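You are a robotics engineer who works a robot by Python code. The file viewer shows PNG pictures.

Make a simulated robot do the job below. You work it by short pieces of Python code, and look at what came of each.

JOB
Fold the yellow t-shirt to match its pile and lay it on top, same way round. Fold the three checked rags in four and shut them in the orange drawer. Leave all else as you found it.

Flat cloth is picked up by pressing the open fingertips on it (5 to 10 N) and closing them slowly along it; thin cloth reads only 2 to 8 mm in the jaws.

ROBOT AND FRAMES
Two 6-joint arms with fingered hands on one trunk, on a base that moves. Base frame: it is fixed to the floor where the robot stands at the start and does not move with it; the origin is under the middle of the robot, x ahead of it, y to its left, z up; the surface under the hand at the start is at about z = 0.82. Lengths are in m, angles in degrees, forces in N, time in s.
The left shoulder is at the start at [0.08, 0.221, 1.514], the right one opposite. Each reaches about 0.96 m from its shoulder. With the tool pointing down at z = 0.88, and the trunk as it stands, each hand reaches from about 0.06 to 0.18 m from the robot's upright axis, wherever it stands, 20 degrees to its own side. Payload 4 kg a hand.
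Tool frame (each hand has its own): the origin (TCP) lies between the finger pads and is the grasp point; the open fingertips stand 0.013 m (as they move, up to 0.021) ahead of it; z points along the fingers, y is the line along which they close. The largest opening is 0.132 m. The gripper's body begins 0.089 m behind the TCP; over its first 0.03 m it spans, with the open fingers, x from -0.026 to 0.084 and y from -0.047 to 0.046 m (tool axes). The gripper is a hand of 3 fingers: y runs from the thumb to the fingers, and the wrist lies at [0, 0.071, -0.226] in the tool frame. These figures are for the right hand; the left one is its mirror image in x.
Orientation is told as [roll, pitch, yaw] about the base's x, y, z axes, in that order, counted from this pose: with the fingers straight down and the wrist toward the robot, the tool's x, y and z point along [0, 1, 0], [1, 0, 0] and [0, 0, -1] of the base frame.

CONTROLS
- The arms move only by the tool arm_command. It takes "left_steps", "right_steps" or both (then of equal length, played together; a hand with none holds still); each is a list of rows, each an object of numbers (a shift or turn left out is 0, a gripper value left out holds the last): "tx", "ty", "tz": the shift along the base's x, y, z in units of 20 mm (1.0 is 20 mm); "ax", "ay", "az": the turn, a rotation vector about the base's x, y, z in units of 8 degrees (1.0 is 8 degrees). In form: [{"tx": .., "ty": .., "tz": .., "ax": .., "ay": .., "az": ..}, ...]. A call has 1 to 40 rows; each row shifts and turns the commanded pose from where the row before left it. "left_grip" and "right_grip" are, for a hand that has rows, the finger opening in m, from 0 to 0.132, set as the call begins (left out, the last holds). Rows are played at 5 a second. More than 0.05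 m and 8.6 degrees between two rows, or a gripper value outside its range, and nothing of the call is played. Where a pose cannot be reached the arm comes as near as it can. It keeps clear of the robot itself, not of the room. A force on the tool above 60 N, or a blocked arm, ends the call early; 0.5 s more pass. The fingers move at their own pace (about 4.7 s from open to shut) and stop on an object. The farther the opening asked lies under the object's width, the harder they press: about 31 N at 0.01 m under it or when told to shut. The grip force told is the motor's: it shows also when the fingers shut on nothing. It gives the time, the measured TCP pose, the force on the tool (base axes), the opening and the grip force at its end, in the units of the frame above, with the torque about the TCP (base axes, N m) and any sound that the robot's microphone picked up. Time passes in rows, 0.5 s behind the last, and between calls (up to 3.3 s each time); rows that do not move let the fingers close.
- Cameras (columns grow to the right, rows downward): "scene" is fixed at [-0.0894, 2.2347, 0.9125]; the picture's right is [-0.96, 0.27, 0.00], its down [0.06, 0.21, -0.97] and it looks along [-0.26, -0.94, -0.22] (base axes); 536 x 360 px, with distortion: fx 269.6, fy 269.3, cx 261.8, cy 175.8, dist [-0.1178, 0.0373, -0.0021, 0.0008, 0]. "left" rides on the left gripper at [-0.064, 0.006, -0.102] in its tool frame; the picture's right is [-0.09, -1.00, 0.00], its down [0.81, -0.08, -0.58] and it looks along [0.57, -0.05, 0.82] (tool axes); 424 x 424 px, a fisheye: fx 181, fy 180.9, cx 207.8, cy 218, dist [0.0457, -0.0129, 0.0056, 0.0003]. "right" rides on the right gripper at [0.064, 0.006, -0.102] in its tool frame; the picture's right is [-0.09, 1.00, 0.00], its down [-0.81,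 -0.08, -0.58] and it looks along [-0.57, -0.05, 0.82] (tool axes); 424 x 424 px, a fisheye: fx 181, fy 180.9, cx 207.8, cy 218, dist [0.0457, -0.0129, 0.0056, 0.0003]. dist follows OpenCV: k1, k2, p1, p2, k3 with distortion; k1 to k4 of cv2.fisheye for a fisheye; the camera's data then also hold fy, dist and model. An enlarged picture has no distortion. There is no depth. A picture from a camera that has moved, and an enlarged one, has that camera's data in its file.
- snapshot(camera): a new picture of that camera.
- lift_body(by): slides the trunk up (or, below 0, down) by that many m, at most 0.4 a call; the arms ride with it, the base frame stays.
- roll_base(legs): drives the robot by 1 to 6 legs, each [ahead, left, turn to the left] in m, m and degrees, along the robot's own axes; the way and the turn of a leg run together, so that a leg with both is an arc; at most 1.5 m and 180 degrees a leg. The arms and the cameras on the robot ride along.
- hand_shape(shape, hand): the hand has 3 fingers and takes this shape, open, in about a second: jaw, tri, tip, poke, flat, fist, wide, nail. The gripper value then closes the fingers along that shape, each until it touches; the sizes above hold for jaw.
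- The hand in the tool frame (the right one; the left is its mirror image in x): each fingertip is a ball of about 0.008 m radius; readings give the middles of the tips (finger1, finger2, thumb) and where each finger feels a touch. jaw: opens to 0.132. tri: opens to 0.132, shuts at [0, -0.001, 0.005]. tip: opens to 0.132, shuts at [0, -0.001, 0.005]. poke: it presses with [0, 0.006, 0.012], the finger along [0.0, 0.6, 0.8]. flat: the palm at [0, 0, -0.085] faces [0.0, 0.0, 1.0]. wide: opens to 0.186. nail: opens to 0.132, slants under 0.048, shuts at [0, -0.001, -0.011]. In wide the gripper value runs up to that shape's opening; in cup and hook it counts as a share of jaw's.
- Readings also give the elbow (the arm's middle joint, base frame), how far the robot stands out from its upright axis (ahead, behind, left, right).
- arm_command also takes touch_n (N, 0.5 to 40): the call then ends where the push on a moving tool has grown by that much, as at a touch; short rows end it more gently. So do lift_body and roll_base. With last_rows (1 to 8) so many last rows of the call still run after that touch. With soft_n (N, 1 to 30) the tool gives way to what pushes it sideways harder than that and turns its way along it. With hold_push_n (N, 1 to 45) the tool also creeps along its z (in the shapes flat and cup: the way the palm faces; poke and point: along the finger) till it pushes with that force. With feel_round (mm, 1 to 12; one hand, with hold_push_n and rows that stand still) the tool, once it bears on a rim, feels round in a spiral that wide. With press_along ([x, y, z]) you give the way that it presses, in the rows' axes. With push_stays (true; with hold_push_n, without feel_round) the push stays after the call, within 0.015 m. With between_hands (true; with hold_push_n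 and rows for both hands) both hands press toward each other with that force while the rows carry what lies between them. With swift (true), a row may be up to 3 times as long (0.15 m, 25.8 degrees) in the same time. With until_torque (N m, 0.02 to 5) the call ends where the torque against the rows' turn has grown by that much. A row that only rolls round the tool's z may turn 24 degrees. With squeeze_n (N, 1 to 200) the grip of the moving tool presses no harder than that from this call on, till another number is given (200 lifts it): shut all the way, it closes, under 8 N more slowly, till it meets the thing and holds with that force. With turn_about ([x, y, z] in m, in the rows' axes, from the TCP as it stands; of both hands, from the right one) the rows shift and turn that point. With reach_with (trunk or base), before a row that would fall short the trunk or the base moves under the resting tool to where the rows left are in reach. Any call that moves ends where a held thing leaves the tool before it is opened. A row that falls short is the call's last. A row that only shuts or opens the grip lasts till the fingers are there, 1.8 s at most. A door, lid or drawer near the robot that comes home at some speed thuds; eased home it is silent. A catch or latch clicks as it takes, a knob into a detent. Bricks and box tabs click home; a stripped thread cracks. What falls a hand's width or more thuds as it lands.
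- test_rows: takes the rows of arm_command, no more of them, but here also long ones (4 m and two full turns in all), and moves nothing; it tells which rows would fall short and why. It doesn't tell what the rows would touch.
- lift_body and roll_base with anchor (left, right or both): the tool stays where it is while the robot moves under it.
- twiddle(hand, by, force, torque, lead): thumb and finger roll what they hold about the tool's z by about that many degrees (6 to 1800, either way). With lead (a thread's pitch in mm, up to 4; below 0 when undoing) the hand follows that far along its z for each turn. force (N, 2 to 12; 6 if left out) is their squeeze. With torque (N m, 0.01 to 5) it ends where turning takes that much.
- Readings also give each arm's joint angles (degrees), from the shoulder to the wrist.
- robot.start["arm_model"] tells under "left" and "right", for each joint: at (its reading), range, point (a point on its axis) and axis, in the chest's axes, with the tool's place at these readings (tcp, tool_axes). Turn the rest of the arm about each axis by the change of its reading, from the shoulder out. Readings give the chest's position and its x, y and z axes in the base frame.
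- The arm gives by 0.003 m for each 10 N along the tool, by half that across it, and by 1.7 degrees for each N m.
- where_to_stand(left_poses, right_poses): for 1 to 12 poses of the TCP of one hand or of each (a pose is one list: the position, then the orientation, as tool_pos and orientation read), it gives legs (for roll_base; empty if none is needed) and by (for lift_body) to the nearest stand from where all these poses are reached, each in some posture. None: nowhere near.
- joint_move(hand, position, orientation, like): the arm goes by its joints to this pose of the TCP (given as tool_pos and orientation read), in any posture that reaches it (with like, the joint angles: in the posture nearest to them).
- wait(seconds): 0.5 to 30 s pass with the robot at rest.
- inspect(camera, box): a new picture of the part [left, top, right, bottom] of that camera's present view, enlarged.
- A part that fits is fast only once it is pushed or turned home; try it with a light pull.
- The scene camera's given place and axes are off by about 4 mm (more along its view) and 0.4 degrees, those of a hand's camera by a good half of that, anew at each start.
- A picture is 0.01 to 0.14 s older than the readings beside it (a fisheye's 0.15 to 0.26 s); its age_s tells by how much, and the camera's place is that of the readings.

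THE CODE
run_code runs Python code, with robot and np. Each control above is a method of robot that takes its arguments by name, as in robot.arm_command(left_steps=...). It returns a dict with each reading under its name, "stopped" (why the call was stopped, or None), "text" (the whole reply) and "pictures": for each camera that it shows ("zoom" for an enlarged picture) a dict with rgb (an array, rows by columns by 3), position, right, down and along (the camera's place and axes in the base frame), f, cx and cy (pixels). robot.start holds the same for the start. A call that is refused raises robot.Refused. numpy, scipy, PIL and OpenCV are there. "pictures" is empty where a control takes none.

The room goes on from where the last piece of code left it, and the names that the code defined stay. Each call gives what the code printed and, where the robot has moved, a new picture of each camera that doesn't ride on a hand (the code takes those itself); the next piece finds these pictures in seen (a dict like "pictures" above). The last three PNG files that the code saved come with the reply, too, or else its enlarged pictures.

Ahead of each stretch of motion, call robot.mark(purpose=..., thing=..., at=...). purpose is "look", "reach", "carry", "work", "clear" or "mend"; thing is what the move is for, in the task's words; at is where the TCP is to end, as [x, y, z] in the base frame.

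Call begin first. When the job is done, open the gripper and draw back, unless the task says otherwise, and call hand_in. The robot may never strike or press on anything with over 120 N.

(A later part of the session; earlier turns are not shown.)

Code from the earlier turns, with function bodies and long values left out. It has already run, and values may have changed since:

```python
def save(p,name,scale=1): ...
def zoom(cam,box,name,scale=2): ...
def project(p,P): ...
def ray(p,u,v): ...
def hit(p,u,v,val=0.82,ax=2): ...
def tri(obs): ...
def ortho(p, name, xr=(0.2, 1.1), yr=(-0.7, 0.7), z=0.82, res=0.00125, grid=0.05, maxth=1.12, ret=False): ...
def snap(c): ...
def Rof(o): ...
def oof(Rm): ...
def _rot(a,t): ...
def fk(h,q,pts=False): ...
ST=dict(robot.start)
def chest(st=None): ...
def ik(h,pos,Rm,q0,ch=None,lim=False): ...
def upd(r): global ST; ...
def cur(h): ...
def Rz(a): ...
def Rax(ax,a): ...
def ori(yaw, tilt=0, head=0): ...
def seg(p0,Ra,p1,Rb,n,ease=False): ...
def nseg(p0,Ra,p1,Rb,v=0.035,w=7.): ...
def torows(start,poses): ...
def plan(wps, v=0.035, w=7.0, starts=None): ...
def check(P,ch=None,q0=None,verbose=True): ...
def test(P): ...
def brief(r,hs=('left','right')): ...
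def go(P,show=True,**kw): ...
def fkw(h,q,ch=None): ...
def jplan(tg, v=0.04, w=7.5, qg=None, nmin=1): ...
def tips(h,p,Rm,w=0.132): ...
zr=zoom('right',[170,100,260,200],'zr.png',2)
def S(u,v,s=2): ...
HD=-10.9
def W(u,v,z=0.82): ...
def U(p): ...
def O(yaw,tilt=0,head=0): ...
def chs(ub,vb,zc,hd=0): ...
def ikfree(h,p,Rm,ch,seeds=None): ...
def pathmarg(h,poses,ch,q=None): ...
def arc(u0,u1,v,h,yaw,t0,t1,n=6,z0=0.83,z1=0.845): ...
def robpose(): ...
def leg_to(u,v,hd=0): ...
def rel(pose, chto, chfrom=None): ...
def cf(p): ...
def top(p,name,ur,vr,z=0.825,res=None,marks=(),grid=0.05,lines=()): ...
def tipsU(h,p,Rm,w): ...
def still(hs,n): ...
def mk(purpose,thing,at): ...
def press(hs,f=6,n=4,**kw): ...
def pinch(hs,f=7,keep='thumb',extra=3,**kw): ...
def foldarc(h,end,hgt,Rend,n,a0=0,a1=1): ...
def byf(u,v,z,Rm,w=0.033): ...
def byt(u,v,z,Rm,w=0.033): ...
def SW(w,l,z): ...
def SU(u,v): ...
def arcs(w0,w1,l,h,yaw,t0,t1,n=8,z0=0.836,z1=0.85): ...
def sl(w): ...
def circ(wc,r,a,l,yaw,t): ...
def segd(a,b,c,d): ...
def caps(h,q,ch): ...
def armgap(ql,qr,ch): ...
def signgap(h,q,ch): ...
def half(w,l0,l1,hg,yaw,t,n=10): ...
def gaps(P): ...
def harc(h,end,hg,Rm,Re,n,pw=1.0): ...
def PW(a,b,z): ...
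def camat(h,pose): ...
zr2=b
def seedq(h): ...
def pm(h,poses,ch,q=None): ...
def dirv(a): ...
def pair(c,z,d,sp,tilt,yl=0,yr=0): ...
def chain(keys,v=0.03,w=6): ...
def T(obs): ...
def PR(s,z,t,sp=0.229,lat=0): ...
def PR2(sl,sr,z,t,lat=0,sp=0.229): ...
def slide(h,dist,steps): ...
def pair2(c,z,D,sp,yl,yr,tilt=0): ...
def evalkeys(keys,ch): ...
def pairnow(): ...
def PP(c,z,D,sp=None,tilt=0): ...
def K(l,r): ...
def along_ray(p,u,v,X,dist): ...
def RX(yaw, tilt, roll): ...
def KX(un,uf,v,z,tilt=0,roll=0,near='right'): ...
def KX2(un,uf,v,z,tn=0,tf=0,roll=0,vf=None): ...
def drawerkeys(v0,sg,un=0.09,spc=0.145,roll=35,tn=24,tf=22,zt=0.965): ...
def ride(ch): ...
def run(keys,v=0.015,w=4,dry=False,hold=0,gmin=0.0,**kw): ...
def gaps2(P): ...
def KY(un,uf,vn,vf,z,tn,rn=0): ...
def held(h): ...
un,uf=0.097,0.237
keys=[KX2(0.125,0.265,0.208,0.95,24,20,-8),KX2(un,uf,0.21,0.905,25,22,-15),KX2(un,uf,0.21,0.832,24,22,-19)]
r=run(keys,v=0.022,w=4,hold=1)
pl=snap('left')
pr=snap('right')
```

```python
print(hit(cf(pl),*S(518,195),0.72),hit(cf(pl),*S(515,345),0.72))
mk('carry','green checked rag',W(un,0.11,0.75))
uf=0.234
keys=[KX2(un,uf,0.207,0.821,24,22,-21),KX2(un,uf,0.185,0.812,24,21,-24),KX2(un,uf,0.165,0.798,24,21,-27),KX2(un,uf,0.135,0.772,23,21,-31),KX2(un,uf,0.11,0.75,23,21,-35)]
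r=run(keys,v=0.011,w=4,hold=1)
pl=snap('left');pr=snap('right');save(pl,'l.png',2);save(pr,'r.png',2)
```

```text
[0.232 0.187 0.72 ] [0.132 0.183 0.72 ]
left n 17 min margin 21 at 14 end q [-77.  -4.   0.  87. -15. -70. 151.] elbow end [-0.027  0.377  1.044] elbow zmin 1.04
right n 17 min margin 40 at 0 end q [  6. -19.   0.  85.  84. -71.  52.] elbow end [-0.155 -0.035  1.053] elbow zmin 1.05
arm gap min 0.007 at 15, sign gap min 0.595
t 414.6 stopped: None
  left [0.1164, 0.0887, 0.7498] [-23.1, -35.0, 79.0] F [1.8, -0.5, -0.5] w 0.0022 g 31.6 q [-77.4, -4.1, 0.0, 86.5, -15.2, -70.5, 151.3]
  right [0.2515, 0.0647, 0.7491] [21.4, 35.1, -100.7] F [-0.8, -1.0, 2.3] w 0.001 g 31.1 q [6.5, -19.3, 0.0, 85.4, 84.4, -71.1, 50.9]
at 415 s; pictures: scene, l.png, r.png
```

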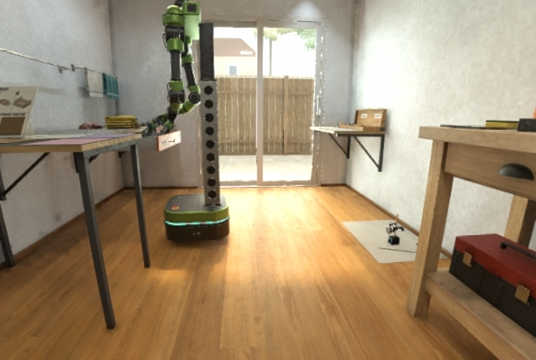

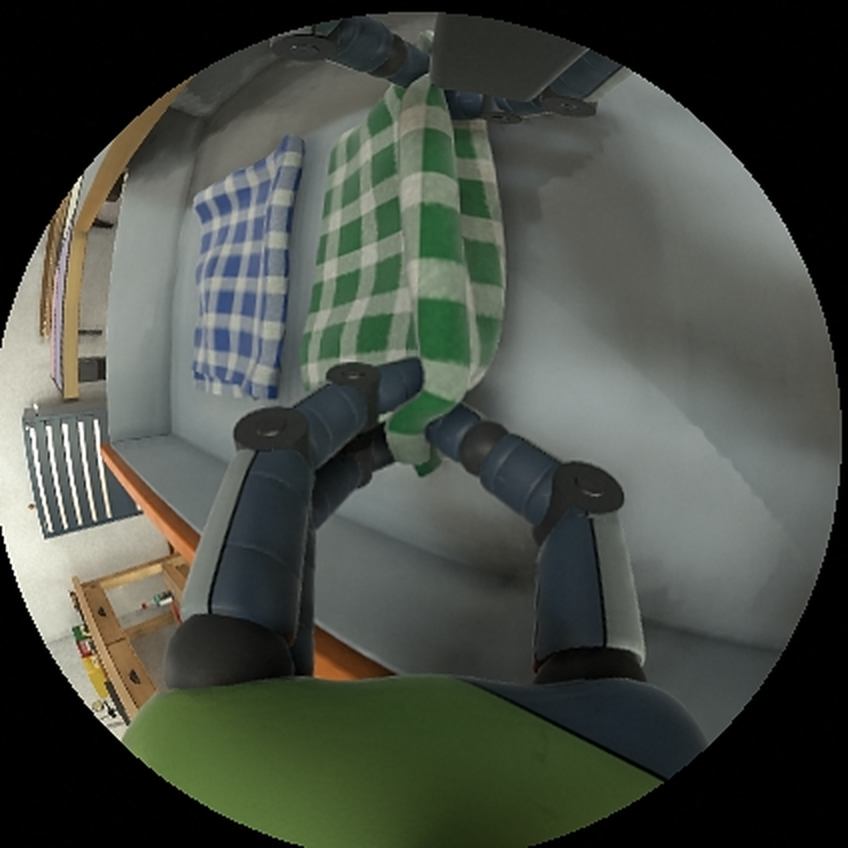

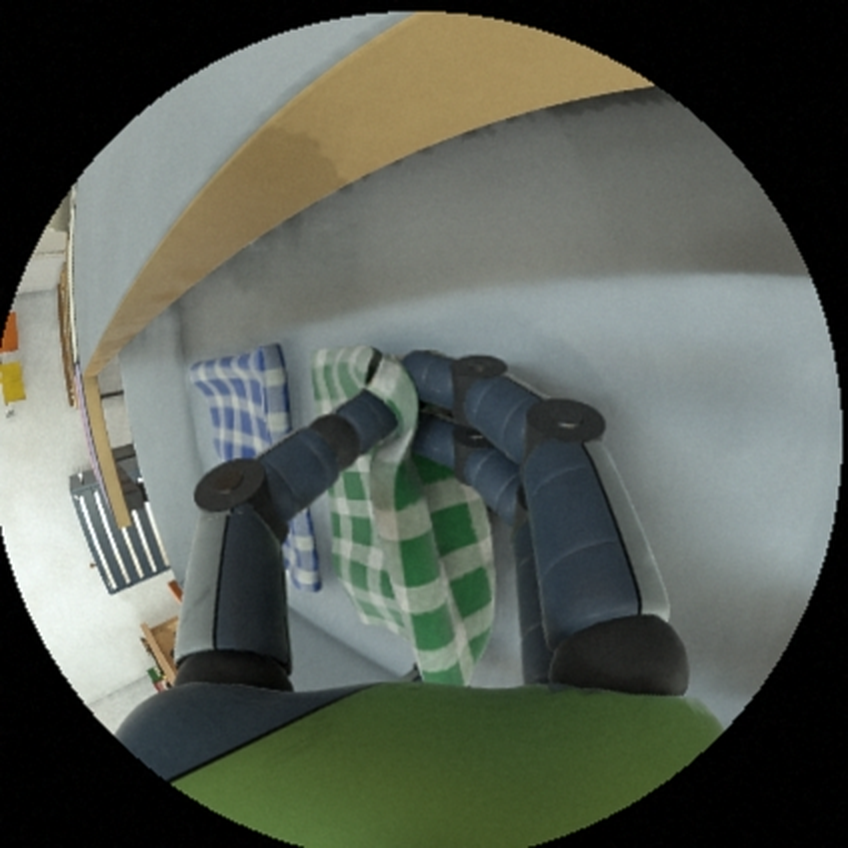

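```python
mk('carry','green checked rag',W(un,0.082,0.748))
r=run([KX2(un,uf,0.083,0.748,23,21,-29)],v=0.008,w=4,hold=1,gmin=-0.005)
pl=snap('left');pr=snap('right');save(pl,'l.png',2);save(pr,'r.png',2)
```

```text
left n 5 min margin 19 at 3 end q [-77.  -4.   0.  87. -13. -65. 152.] elbow end [-0.027  0.373  1.044] elbow zmin 1.04
right n 5 min margin 42 at 3 end q [ 10. -20.   0.  89.  77. -72.  54.] elbow end [-0.161 -0.029  1.055] elbow zmin 1.05
arm gap min 0.006 at 3, sign gap min 0.690
t 415.9 stopped: None
  left [0.1102, 0.0631, 0.7474] [-22.8, -28.9, 79.0] F [1.4, 0.1, -0.6] w 0.0022 g 31.5 q [-77.6, -3.8, 0.0, 86.7, -13.7, -65.4, 152.8]
  right [0.2454, 0.0374, 0.7483] [20.7, 29.2, -101.0] F [-0.9, 0.0, 1.3] w 0.001 g 31.1 q [10.2, -20.4, 0.0, 89.5, 76.6, -73.0, 54.0]
at 416 s; pictures: scene, l.png, r.png
```

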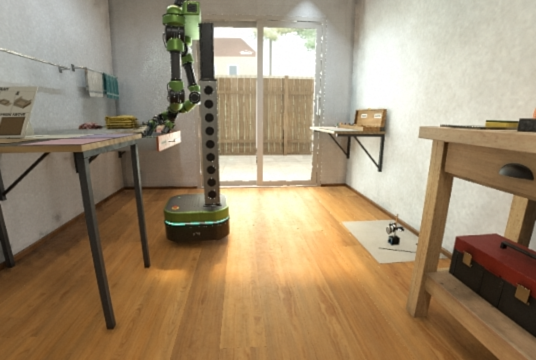

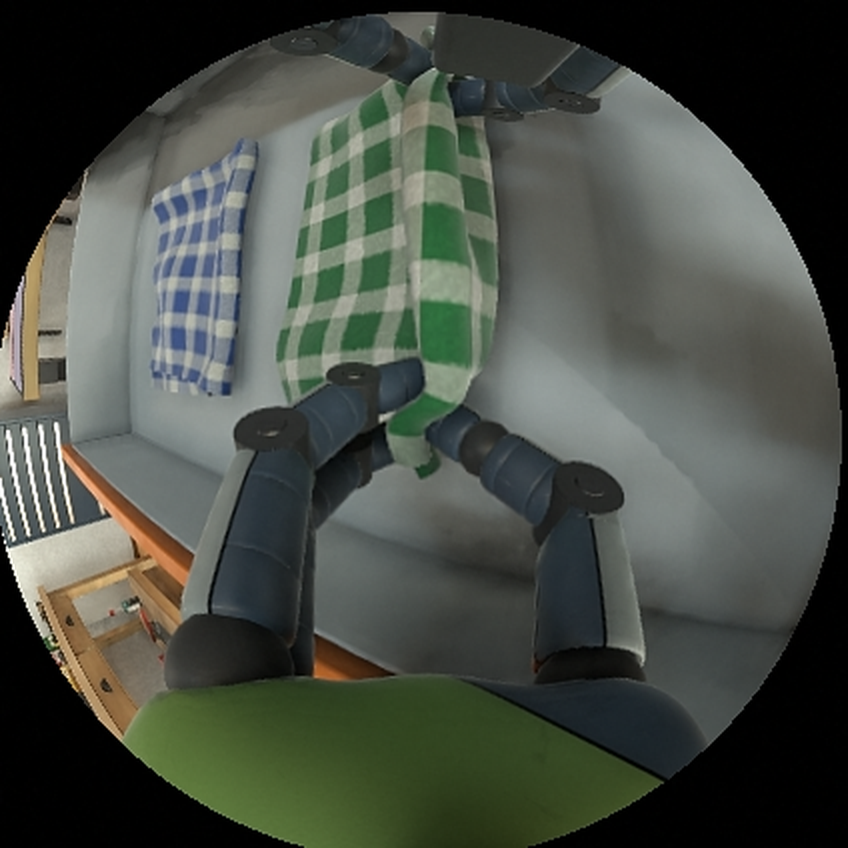

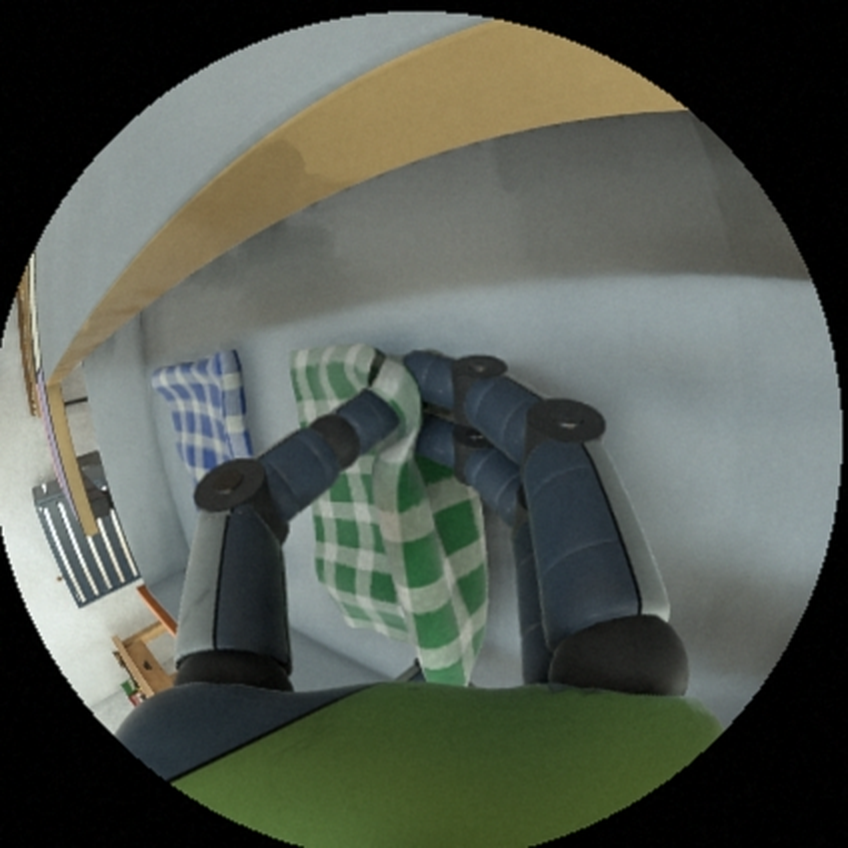

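```python
mk('clear','green checked rag',W(un+0.01,0.10,0.88))
r=upd(robot.arm_command(**still(['left','right'],5),left_grip=0.028,right_grip=0.028));brief(r)
keys=[KX2(un,uf+0.004,0.071,0.755,22,20,-25),KX2(un,uf+0.008,0.065,0.785,21,19,-16),KX2(un+0.01,uf+0.025,0.11,0.88,22,19,-3)]
r=run(keys,v=0.015,w=4,gmin=-0.005)
pl=snap('left');pr=snap('right');save(pl,'l.png',2);save(pr,'r.png',2)
top(pl,'tl.png',(0.02,0.32),(-0.02,0.28),z=0.712,grid=0.05)
```

```text
t 417.8 stopped: None
  left [0.1101, 0.0633, 0.7474] [-22.8, -28.8, 78.9] F [0.2, -0.2, -0.6] w 0.0292 g 0.0 q [-77.6, -3.8, 0.0, 86.7, -13.6, -65.4, 152.7]
  right [0.2459, 0.037, 0.7479] [20.7, 29.2, -101.0] F [0.3, -0.3, 1.2] w 0.0277 g 0.1 q [10.3, -20.3, 0.0, 89.4, 76.6, -73.0, 53.9]
  | left_mean force: [0.47, -0.14, -0.58]
  | right_mean force: [-0.12, -0.42, 1.37]
left n 13 min margin 19 at 0 end q [-64. -22.   0. 124.   5. -60. 139.] elbow end [-0.065  0.483  1.059] elbow zmin 1.04
right n 13 min margin 26 at 12 end q [-16. -18.   0. 120.  35. -72. 103.] elbow end [-0.149 -0.067  1.052] elbow zmin 1.05
arm gap min 0.008 at 0, sign gap min 0.631
t 421.0 stopped: None
  left [0.1267, 0.0882, 0.8803] [-21.9, -3.2, 79.2] F [0.2, -0.8, -0.6] w 0.0292 g 0.2 q [-65.1, -21.5, 0.0, 123.8, 3.7, -60.6, 140.6]
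  right [0.2755, 0.06, 0.8803] [19.0, 2.9, -101.2] F [-0.2, -0.6, 0.1] w 0.0277 g 0.1 q [-15.7, -18.5, 0.0, 121.1, 34.8, -71.5, 102.8]
at 421 s; pictures: scene, l.png, r.png, tl.png
```

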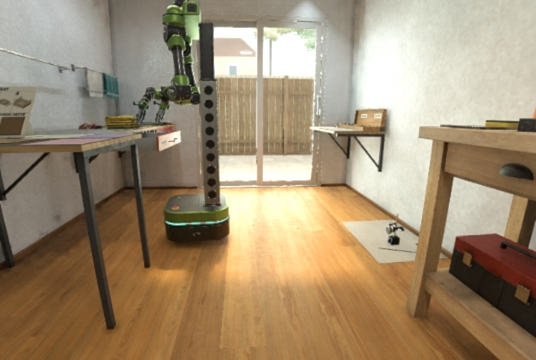

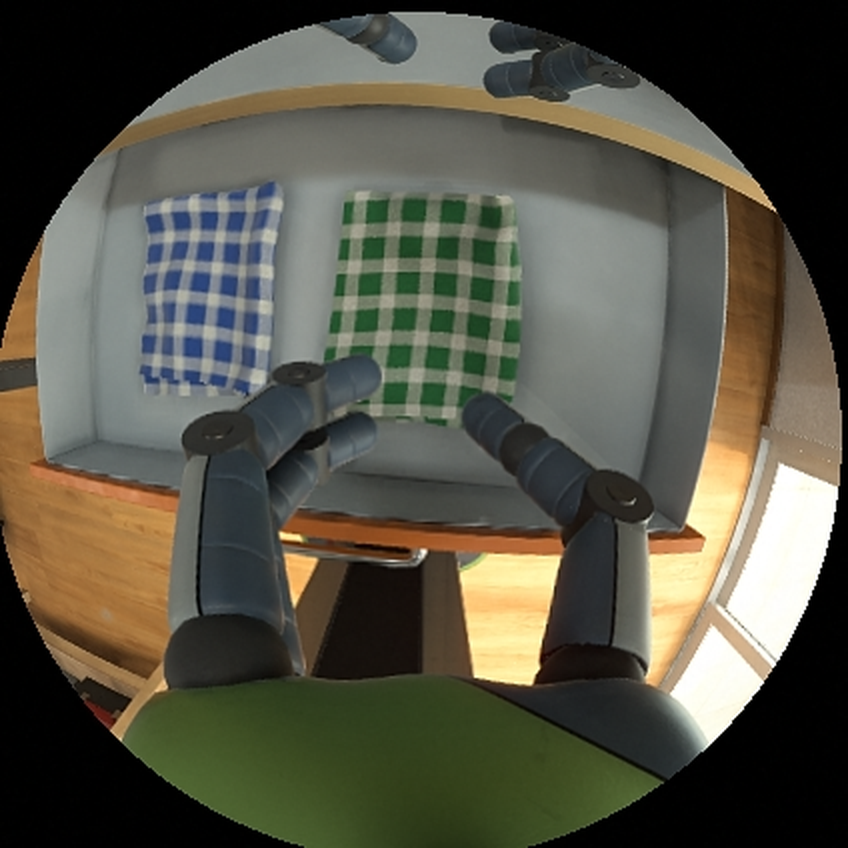

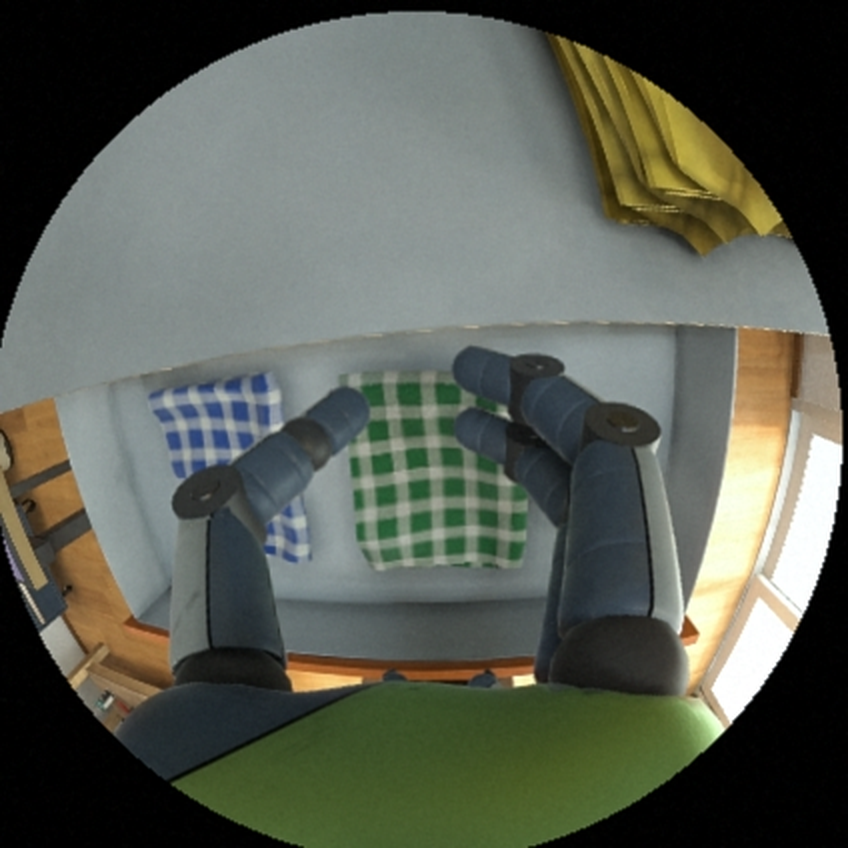

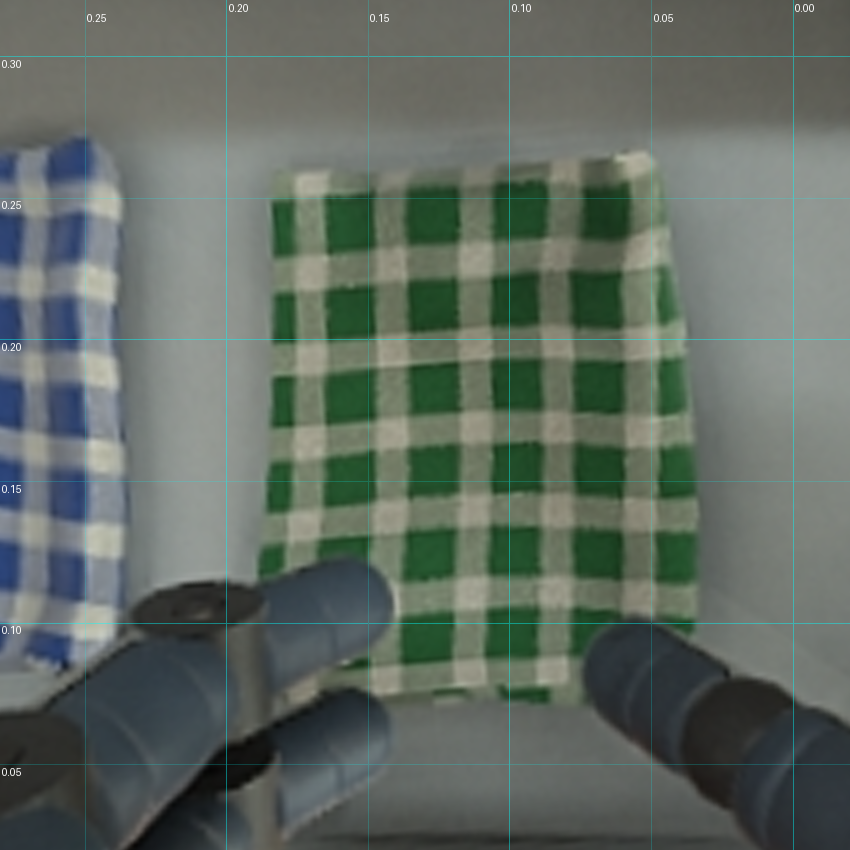

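```python
save(zr,'a.png',2);save(zr2,'b.png',2)
for p in(zr,zr2): print(U(p['position']),U(p['along']))
zs=zoom('scene',[78,114,108,134],'zs.png')
```

```text
[ 0.505 -0.111  1.249] [ 0.12   0.054 -0.991]
[ 0.525 -0.098  1.194] [-0.133  0.316 -0.939]
at 421 s; pictures: a.png, b.png, zs.png
```

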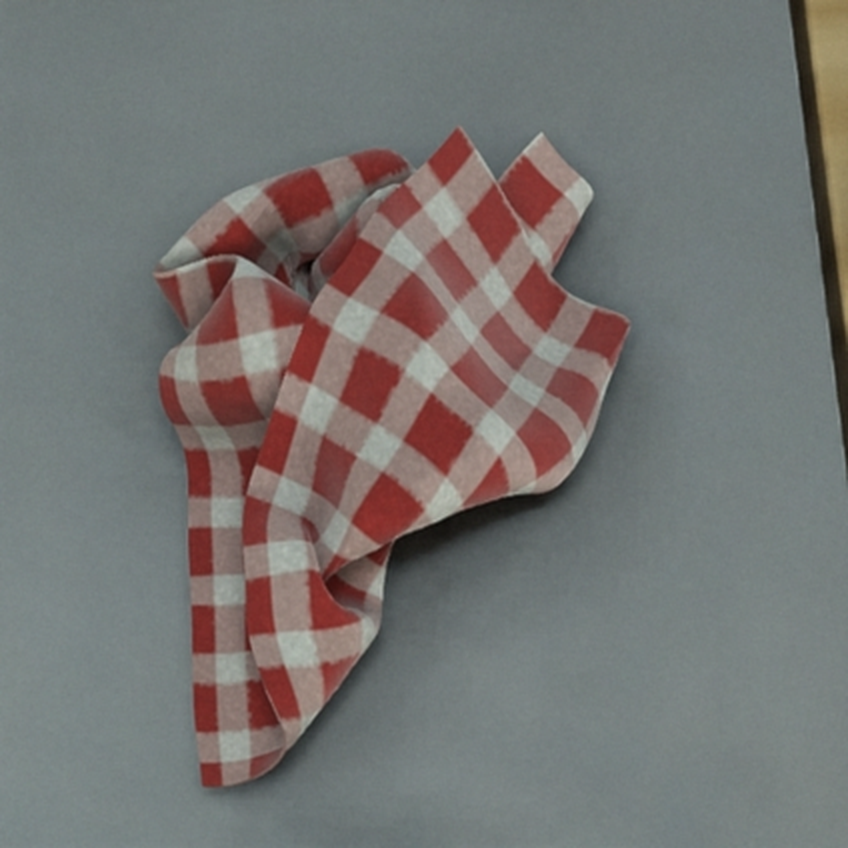

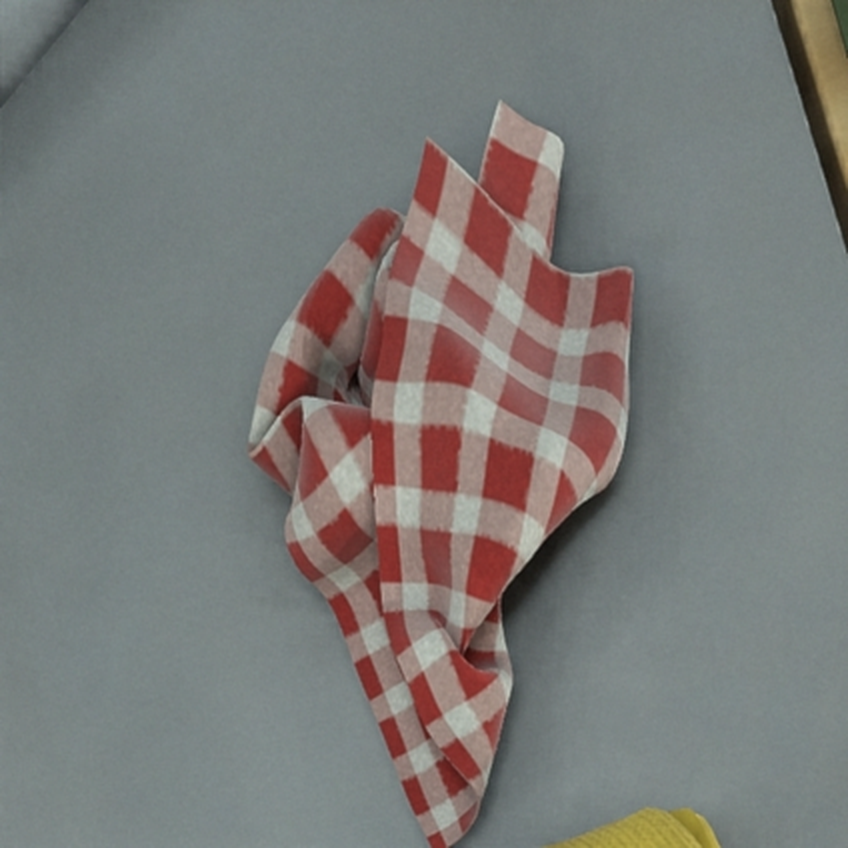

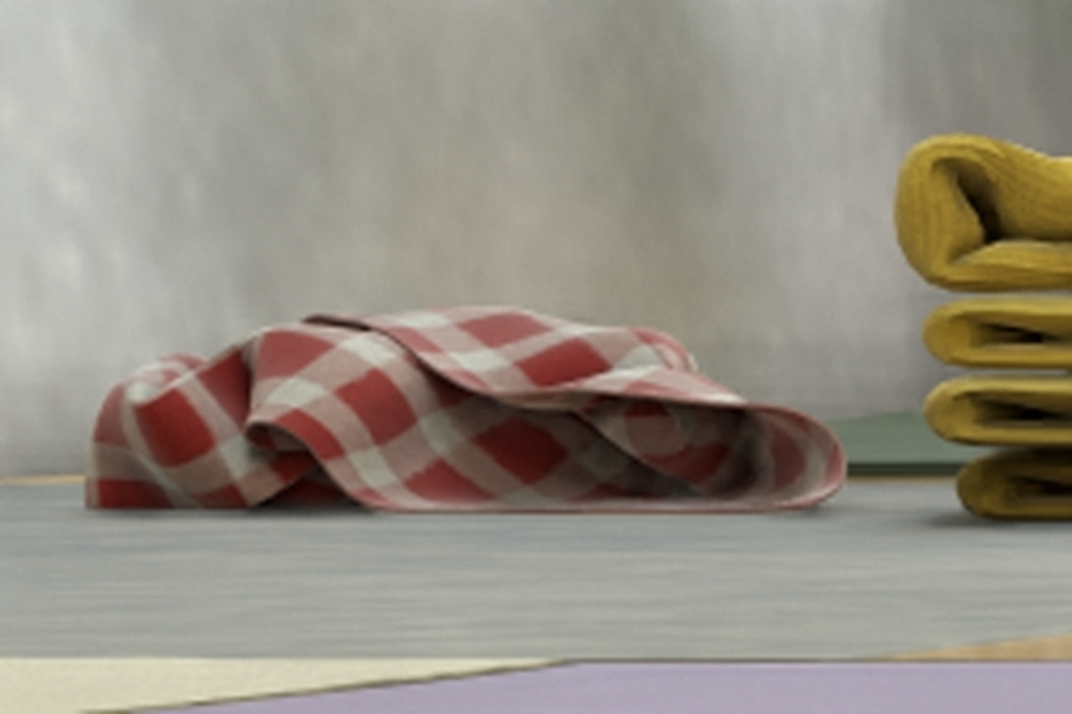

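```python
for n,a,b in(('C1',(460,127),(428,138)),('C3',(542,133),(500,99)),('C3b',(592,195),(563,142)),('w1',(443,213),(443,243)),('w2',(404,250),(425,307)),('w3',(351,320),(407,402)),('w12',(497,285),(511,301)),('long bend',(629,319),(632,270)),('lump',(395,152),(385,210)),('leftpk',(156,273),(250,455)),('w5',(290,490),(412,597))):
    print(n,T([(zr,*a),(zr2,*b)]))
print('C2',hit(cf(zr),*S(203,785),0.823))
```

```text
C1 (array([ 0.752, -0.128,  0.959]), array([0.006, 0.006]))
C3 (array([ 0.762, -0.151,  0.942]), array([0.006, 0.006]))
C3b (array([ 0.748, -0.163,  0.936]), array([0.007, 0.007]))
w1 (array([ 0.724, -0.122,  0.965]), array([0.005, 0.005]))
w2 (array([ 0.716, -0.113,  0.964]), array([0.005, 0.005]))
w3 (array([ 0.687, -0.1  ,  0.981]), array([0.004, 0.004]))
w12 (array([ 0.724, -0.137,  0.937]), array([0.005, 0.005]))
long bend (array([ 0.732, -0.176,  0.906]), array([0.006, 0.006]))
lump (array([ 0.748, -0.112,  0.956]), array([0.005, 0.005]))
leftpk (array([ 0.69 , -0.059,  0.997]), array([0.004, 0.004]))
w5 (array([ 0.622, -0.088,  1.027]), array([0.004, 0.004]))
C2 [ 0.627 -0.037  0.823]
at 421 s; pictures: none, as the robot has not moved
```

```python
print('C1 at z .85',hit(cf(zr),*S(460,127),0.85),hit(cf(zr2),*S(428,138),0.85))
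C1=(0.82,-0.115,0.85)
cands={'true-80':[(W(0.70,0.05,1.05),O(-50,50,-50)),(W(0.815,-0.06,0.89),O(-80,50,-80)),(W(*C1),O(-80,50,-80))],
       'true-110':[(W(0.70,0.05,1.05),O(-60,50,-60)),(W(0.83,-0.06,0.89),O(-110,50,-110)),(W(*C1),O(-110,50,-110))],
       'pinch':[(W(0.70,0.0,1.05),O(-60,40,-30)),(W(0.80,-0.115,0.9),O(-90,15,0)),(W(0.81,-0.115,0.845),O(-90,15,0))]}
def ev1(h,keys,ch,seed=None):
    P=plan({h:keys[1:]},v=0.03,w=6,starts={h:keys[0]})[h]
    best=None
    for sd in ([seed] if seed is not None else [[0,30,0,70,0,-80,0],[0,30,0,70,40,-80,-40],[0,10,0,90,30,-70,120]]):
        m,Q=pm(h,[keys[0]]+P,ch,sd)
        if best is None or m>best[0]: best=(m,Q)
    return best
for st in((0.0,-0.1,1.32,-25),(0.0,-0.15,1.32,-30),(0.0,-0.15,1.38,-35),(0.12,-0.3,1.38,0),(0.12,-0.3,1.42,-15),(0.15,-0.32,1.42,-25)):
    o=[]
    for k in cands:
        m,Q=ev1('left',cands[k],chs(*st));o.append((k,int(m),Q[-1].round(0).tolist()))
    print(st,o)
```

```text
C1 at z .85 [ 0.842 -0.143  0.85 ] [ 0.858 -0.134  0.85 ]
(0.0, -0.1, 1.32, -25) [('true-80', -19, [20.0, 45.0, 0.0, 45.0, 10.0, -88.0, -75.0]), ('true-110', -99, [20.0, 57.0, 0.0, 25.0, 9.0, -84.0, -106.0]), ('pinch', -16, [2.0, 46.0, 0.0, 46.0, -42.0, -96.0, -64.0])]
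(0.0, -0.15, 1.32, -30) [('true-80', -20, [31.0, 41.0, 0.0, 52.0, 10.0, -92.0, -80.0]), ('true-110', -99, [30.0, 68.0, 0.0, 0.0, 10.0, -72.0, -113.0]), ('pinch', -16, [12.0, 38.0, 0.0, 61.0, -43.0, -97.0, -73.0])]
(0.0, -0.15, 1.38, -35) [('true-80', -13, [37.0, 40.0, 0.0, 44.0, 10.0, -83.0, -83.0]), ('true-110', -99, [37.0, 52.0, 0.0, 23.0, 9.0, -79.0, -113.0]), ('pinch', -7, [18.0, 34.0, 0.0, 57.0, -42.0, -91.0, -68.0])]
(0.12, -0.3, 1.38, 0) [('true-80', -12, [9.0, 40.0, 0.0, 45.0, 10.0, -85.0, -90.0]), ('true-110', -99, [7.0, 65.0, 0.0, -3.0, 9.0, -65.0, -121.0]), ('pinch', -5, [-11.0, 30.0, 0.0, 65.0, -42.0, -89.0, -75.0])]
(0.12, -0.3, 1.42, -15) [('true-80', -10, [27.0, 30.0, 0.0, 55.0, 10.0, -86.0, -93.0]), ('true-110', -99, [25.0, 54.0, 0.0, 10.0, 9.0, -69.0, -124.0]), ('pinch', 0, [6.0, 19.0, 0.0, 74.0, -42.0, -87.0, -76.0])]
(0.15, -0.32, 1.42, -25) [('true-80', -13, [44.0, 21.0, 0.0, 70.0, 10.0, -92.0, -99.0]), ('true-110', -13, [41.0, 33.0, 0.0, 50.0, 8.0, -89.0, -127.0]), ('pinch', -1, [21.0, 9.0, 0.0, 89.0, -41.0, -87.0, -82.0])]
at 421 s; pictures: none, as the robot has not moved
```

```python
chR=chs(0.13,-0.31,1.42,-15)
trav={'left':(W(0.66,-0.16,1.06),O(-5,68,-15)),'right':(W(0.50,-0.58,1.03),O(-60,65,-15))}
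tg={h:rel(trav[h],chR) for h in trav}
print([U(tg[h][0]) for h in tg])
keys=[K(((0.16,0.24,0.97),O(70,48)),((0.28,0.05,0.99),O(-75,42))),tg]
run(keys,v=0.035,w=8,dry=True)
for k2 in ([trav['left'],(W(0.80,-0.04,0.97),O(-60,55,-60)),(W(0.845,-0.08,0.90),O(-80,50,-80)),(W(0.84,-0.135,0.85),O(-80,50,-80))],
           [trav['left'],(W(0.80,-0.10,0.97),O(-70,40,-30)),(W(0.83,-0.135,0.85),O(-90,15,0))]):
    m,Q=ev1('left',k2,chR);print(m,Q[0].round(0),Q[-1].round(0))
```

```text
[array([0.285, 0.473, 1.06 ]), array([0.281, 0.024, 1.03 ])]
left n 13 min margin 1 at 7 end q [ 19. -19.   0. 142.  15. -98.  -8.] elbow end [-0.109  0.367  1.053] elbow zmin 1.05
right n 13 min margin 3 at 12 end q [ -2. -32.   0. 143.  26. -77.  33.] elbow end [-0.238 -0.044  1.082] elbow zmin 1.05
arm gap min 0.034 at 0, sign gap min 0.337
NOT RUN 0.03379259180640521 every row is in reach
left fingertips at the last pose, as now bent (base frame): [[0.382, 0.401, 1.08], [0.383, 0.425, 1.077], [0.364, 0.407, 1.038]]
right fingertips at the last pose, as now bent (base frame): [[0.295, -0.039, 1.05], [0.286, -0.055, 1.034], [0.279, -0.014, 1.013]]
5.326725621298323 [ 19. -19.   0. 142.  15. -98.  -8.] [ 26.  32.   0.  52.  10. -84. -92.]
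5.326725621298323 [ 19. -19.   0. 142.  15. -98.  -8.] [  5.  21.   0.  72. -42. -88. -75.]
at 421 s; pictures: scene
```

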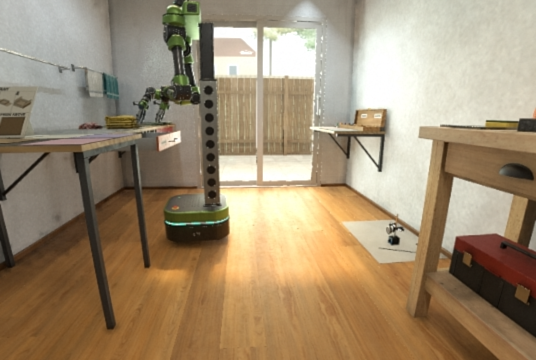

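```python
trav={'left':(W(0.76,-0.14,1.02),O(-20,60,-20)),'right':(W(0.63,-0.58,1.02),O(-70,55,-15))}
tg={h:rel(trav[h],chR) for h in trav}
print([U(tg[h][0]) for h in tg])
mk('reach','red checked rag',W(0.76,-0.14,1.02))
keys=[K(((0.20,0.24,0.96),O(68,48)),((0.33,0.07,0.98),O(-80,42))),tg]
r=run(keys,v=0.035,w=8,left_grip=0.04,right_grip=0.032)
if r:
    l1=leg_to(-0.10,-0.30,-8)
    # second leg from the end of the first
    p1=W(-0.10,-0.30)[:2];a1=HD-8;t=W(0.13,-0.31)[:2];dth=-7
    d2=Rz(-(a1+dth/2))[:2,:2]@(t-p1)
    print(l1,d2)
    r=upd(robot.roll_base(legs=[l1,[float(d2[0]),float(d2[1]),dth]]));brief(r)
    print(r['robot x, y, heading'],U(chest()[0]),[U(cur(h)[0]) for h in('left','right')])
    pl=snap('left');pr=snap('right');save(pl,'l.png',2);save(pr,'r.png',2)
```

```text
[array([0.372, 0.527, 1.02 ]), array([0.403, 0.069, 1.02 ])]
left n 16 min margin 9 at 5 end q [  20.   -0.    0.  122.    9. -104.  -22.] elbow end [0.007 0.396 1.046] elbow zmin 1.04
right n 16 min margin 16 at 5 end q [ -6.  -6.   0. 126.  29. -88.  53.] elbow end [-0.072 -0.053  1.043] elbow zmin 1.04
arm gap min 0.031 at 0, sign gap min 0.241
t 424.9 stopped: None
  left [0.4642, 0.4471, 1.0198] [0.1, -59.9, -10.6] F [-0.2, -0.5, 0.7] w 0.0405 g 0.1 q [20.4, -0.8, 0.0, 122.9, 8.6, -103.7, -22.0]
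  right [0.4092, -0.0085, 1.0195] [49.4, -28.3, -73.7] F [0.3, -0.7, 1.2] w 0.0313 g 0.0 q [-5.8, -6.6, 0.0, 126.8, 28.5, -88.2, 52.3]
[0.06570981727399636, -0.4491674982443749, -13.399999999999999] [0.227 0.036]
t 429.9 stopped: None
  left [0.7176, -0.2852, 1.0198] [0.0, -59.9, -30.8] F [-0.2, -0.2, 0.9] w 0.0405 g 0.0 q [20.4, -0.8, 0.0, 122.9, 8.6, -103.7, -21.9]
  right [0.5074, -0.6935, 1.0197] [49.4, -28.3, -94.0] F [0.6, -1.2, 0.6] w 0.0313 g 0.1 q [-5.8, -6.6, 0.0, 126.8, 28.5, -88.2, 52.3]
[0.0692, -0.3354, -25.6] [ 0.133 -0.315  1.42 ] [array([ 0.759, -0.144,  1.02 ]), array([ 0.629, -0.585,  1.02 ])]
at 430 s; pictures: scene, l.png, r.png
```

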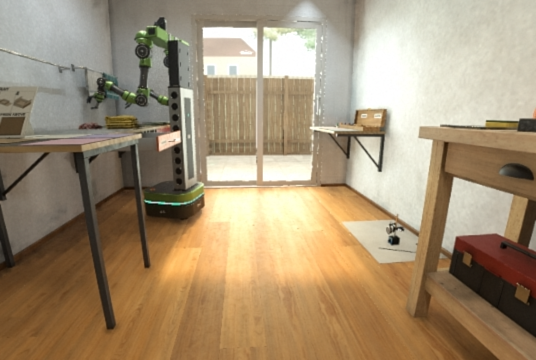

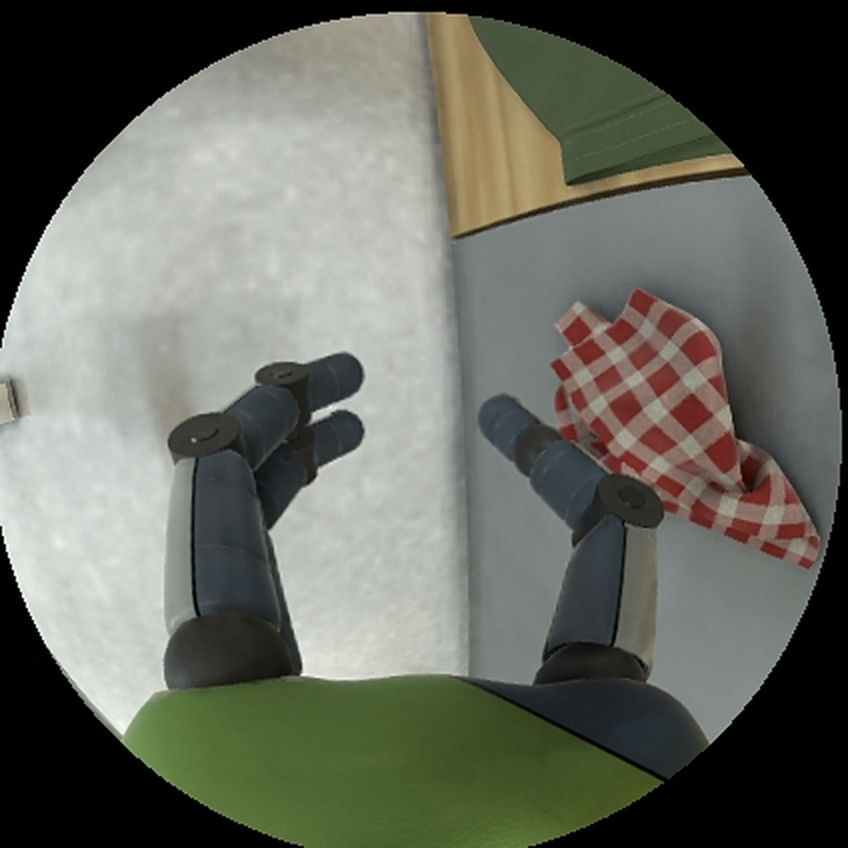

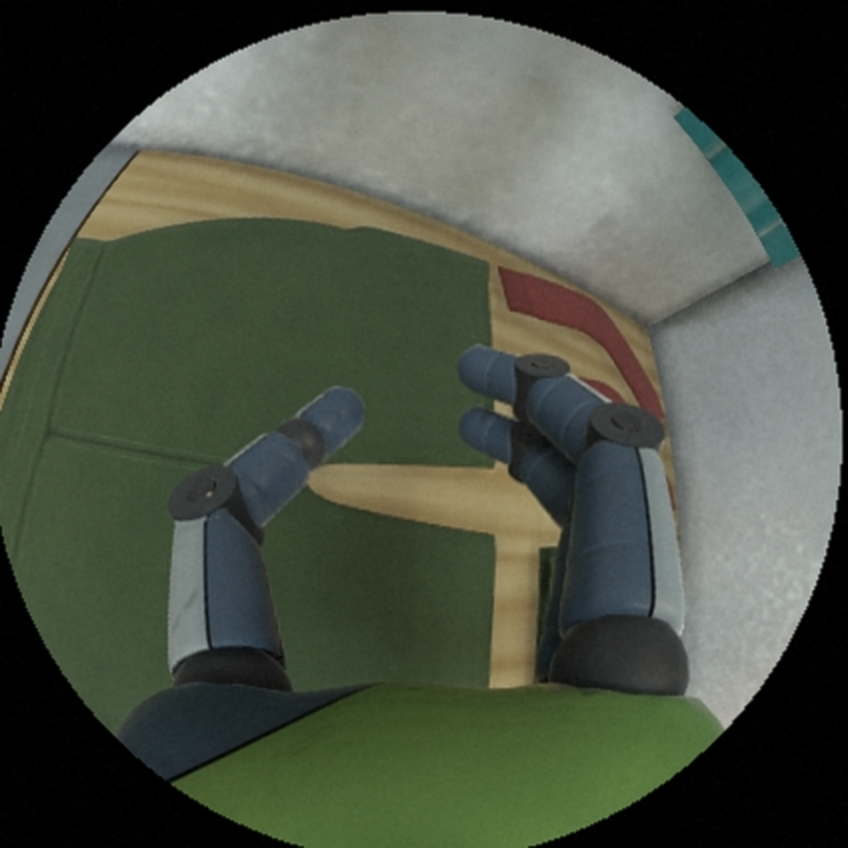

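```python
ra=zoom('left',[265,135,375,245],'ra.png')
mk('reach','red checked rag',W(0.835,-0.05,0.95))
r=run([{'left':(W(0.835,-0.05,0.95),O(-68,52,-68))}],v=0.025,w=7)
pl=snap('left');save(pl,'l.png',2)
c=project(pl,W(0.82,-0.13,0.85))[0];print(c)
rb=zoom('left',[int(c[0])-60,int(c[1])-55,int(c[0])+60,int(c[1])+65],'rb.png')
```

```text
left n 7 min margin 9 at 2 end q [  36.   29.    0.   73.   12. -101.  -86.] elbow end [ 0.447 -0.134  1.112] elbow zmin 1.05
arm gap min 0.332 at 0, sign gap min 0.516
t 432.6 stopped: None
  left [0.811, -0.2074, 0.9497] [-0.1, -52.1, -78.8] F [0.0, -0.7, 1.2] w 0.0405 g 0.1 q [35.8, 28.3, 0.0, 74.3, 12.4, -102.0, -86.2]
[243.236 127.466]
at 433 s; pictures: scene, ra.png, l.png, rb.png
```

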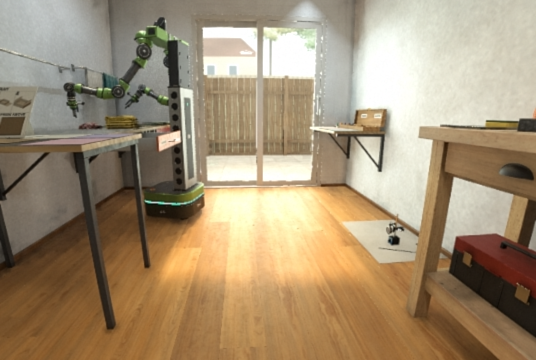

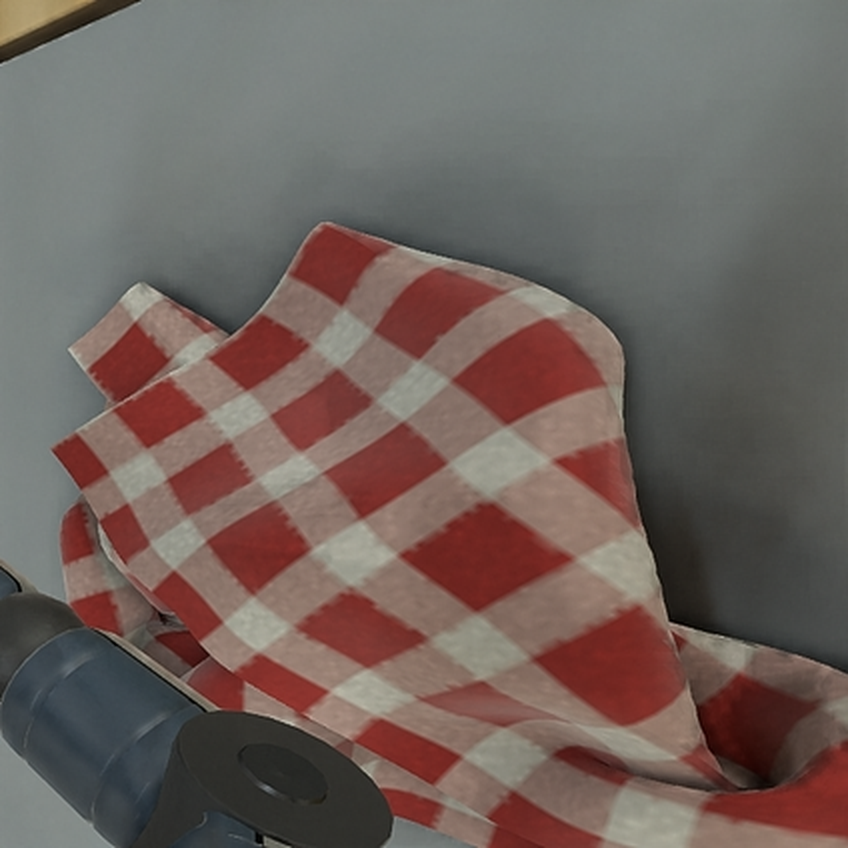

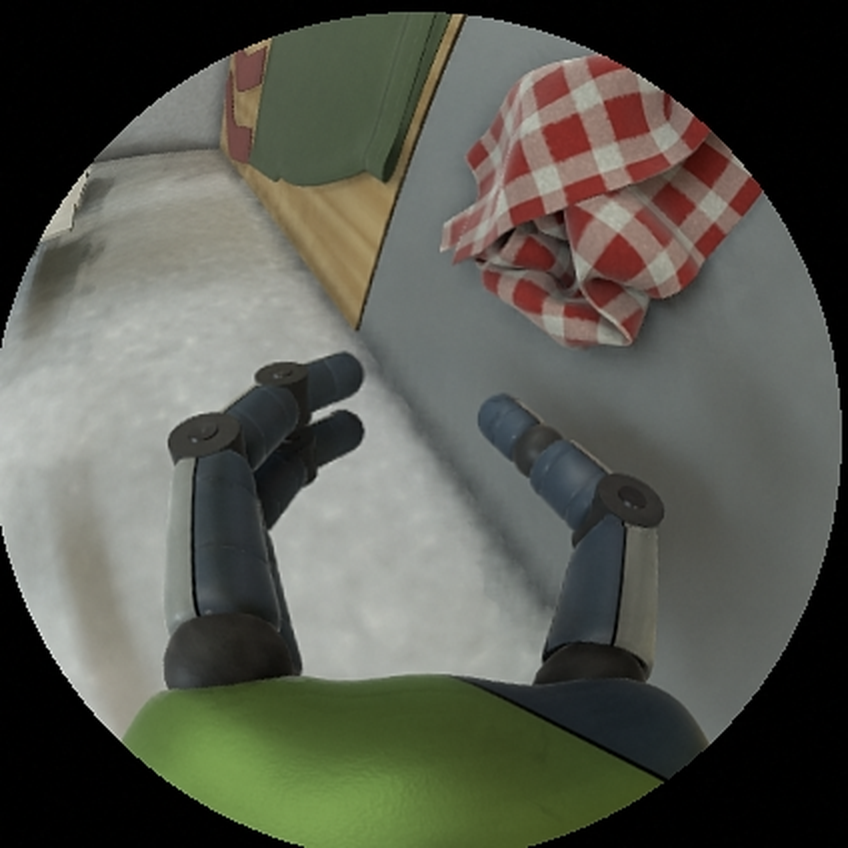

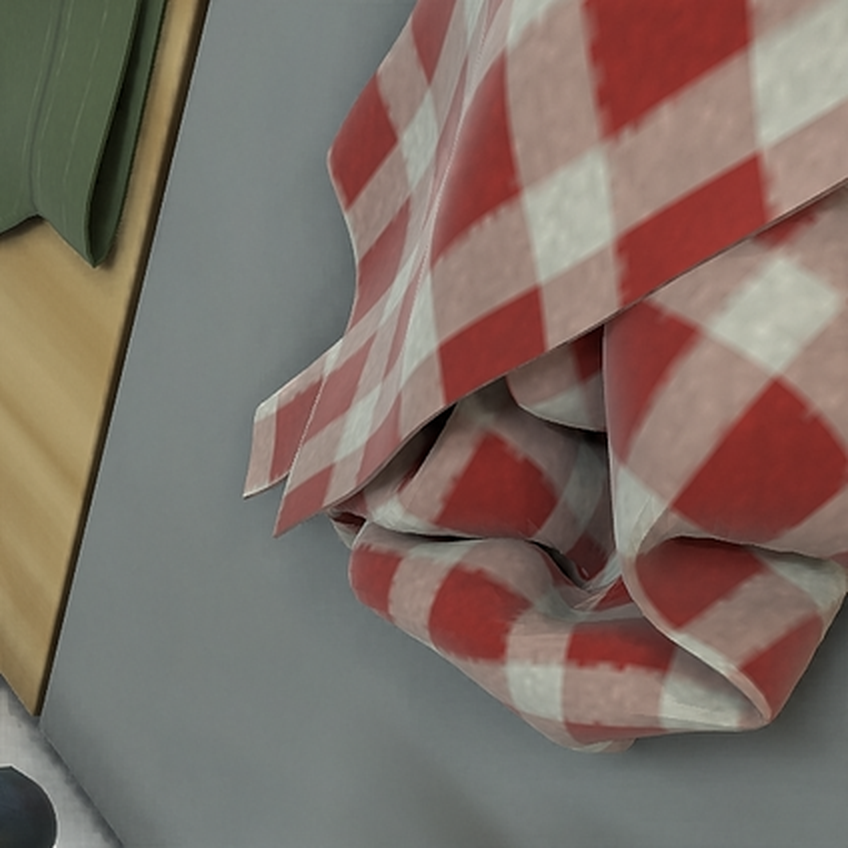

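```python
pts={}
for n,a,b in(('C1',(52,449),(274,539)),('C3',(68,349),(243,498)),('C3b',(137,283),(257,408)),('w1',(138,475),(358,425)),('w2',(178,543),(420,335)),('w3',(258,628),(567,218)),('short1',(80,490),(328,507)),('short2',(150,595),(445,405)),('long1',(105,410),(303,425)),('long bend',(323,224),(329,152)),('lump',(72,510),(352,560))):
    X,e=T([(ra,*a),(rb,*b)]);pts[n]=X;print(n,X,e)
top(ra,'ta.png',(0.72,0.90),(-0.22,-0.04),z=pts['C1'][2],grid=0.02)
```

```text
C1 [ 0.834 -0.14   0.861] [0.002 0.002]
C3 [ 0.841 -0.17   0.845] [0.001 0.001]
C3b [ 0.827 -0.188  0.833] [0.002 0.002]
w1 [ 0.805 -0.134  0.858] [0.001 0.001]
w2 [ 0.784 -0.119  0.87 ] [0.001 0.001]
w3 [ 0.761 -0.102  0.872] [0.002 0.002]
short1 [ 0.82  -0.128  0.863] [0.001 0.001]
short2 [ 0.788 -0.104  0.874] [0.001 0.001]
long1 [ 0.816 -0.151  0.856] [0.001 0.001]
long bend [ 0.777 -0.196  0.831] [0.002 0.002]
lump [ 0.827 -0.121  0.857] [0.001 0.001]
at 433 s; pictures: ta.png
```

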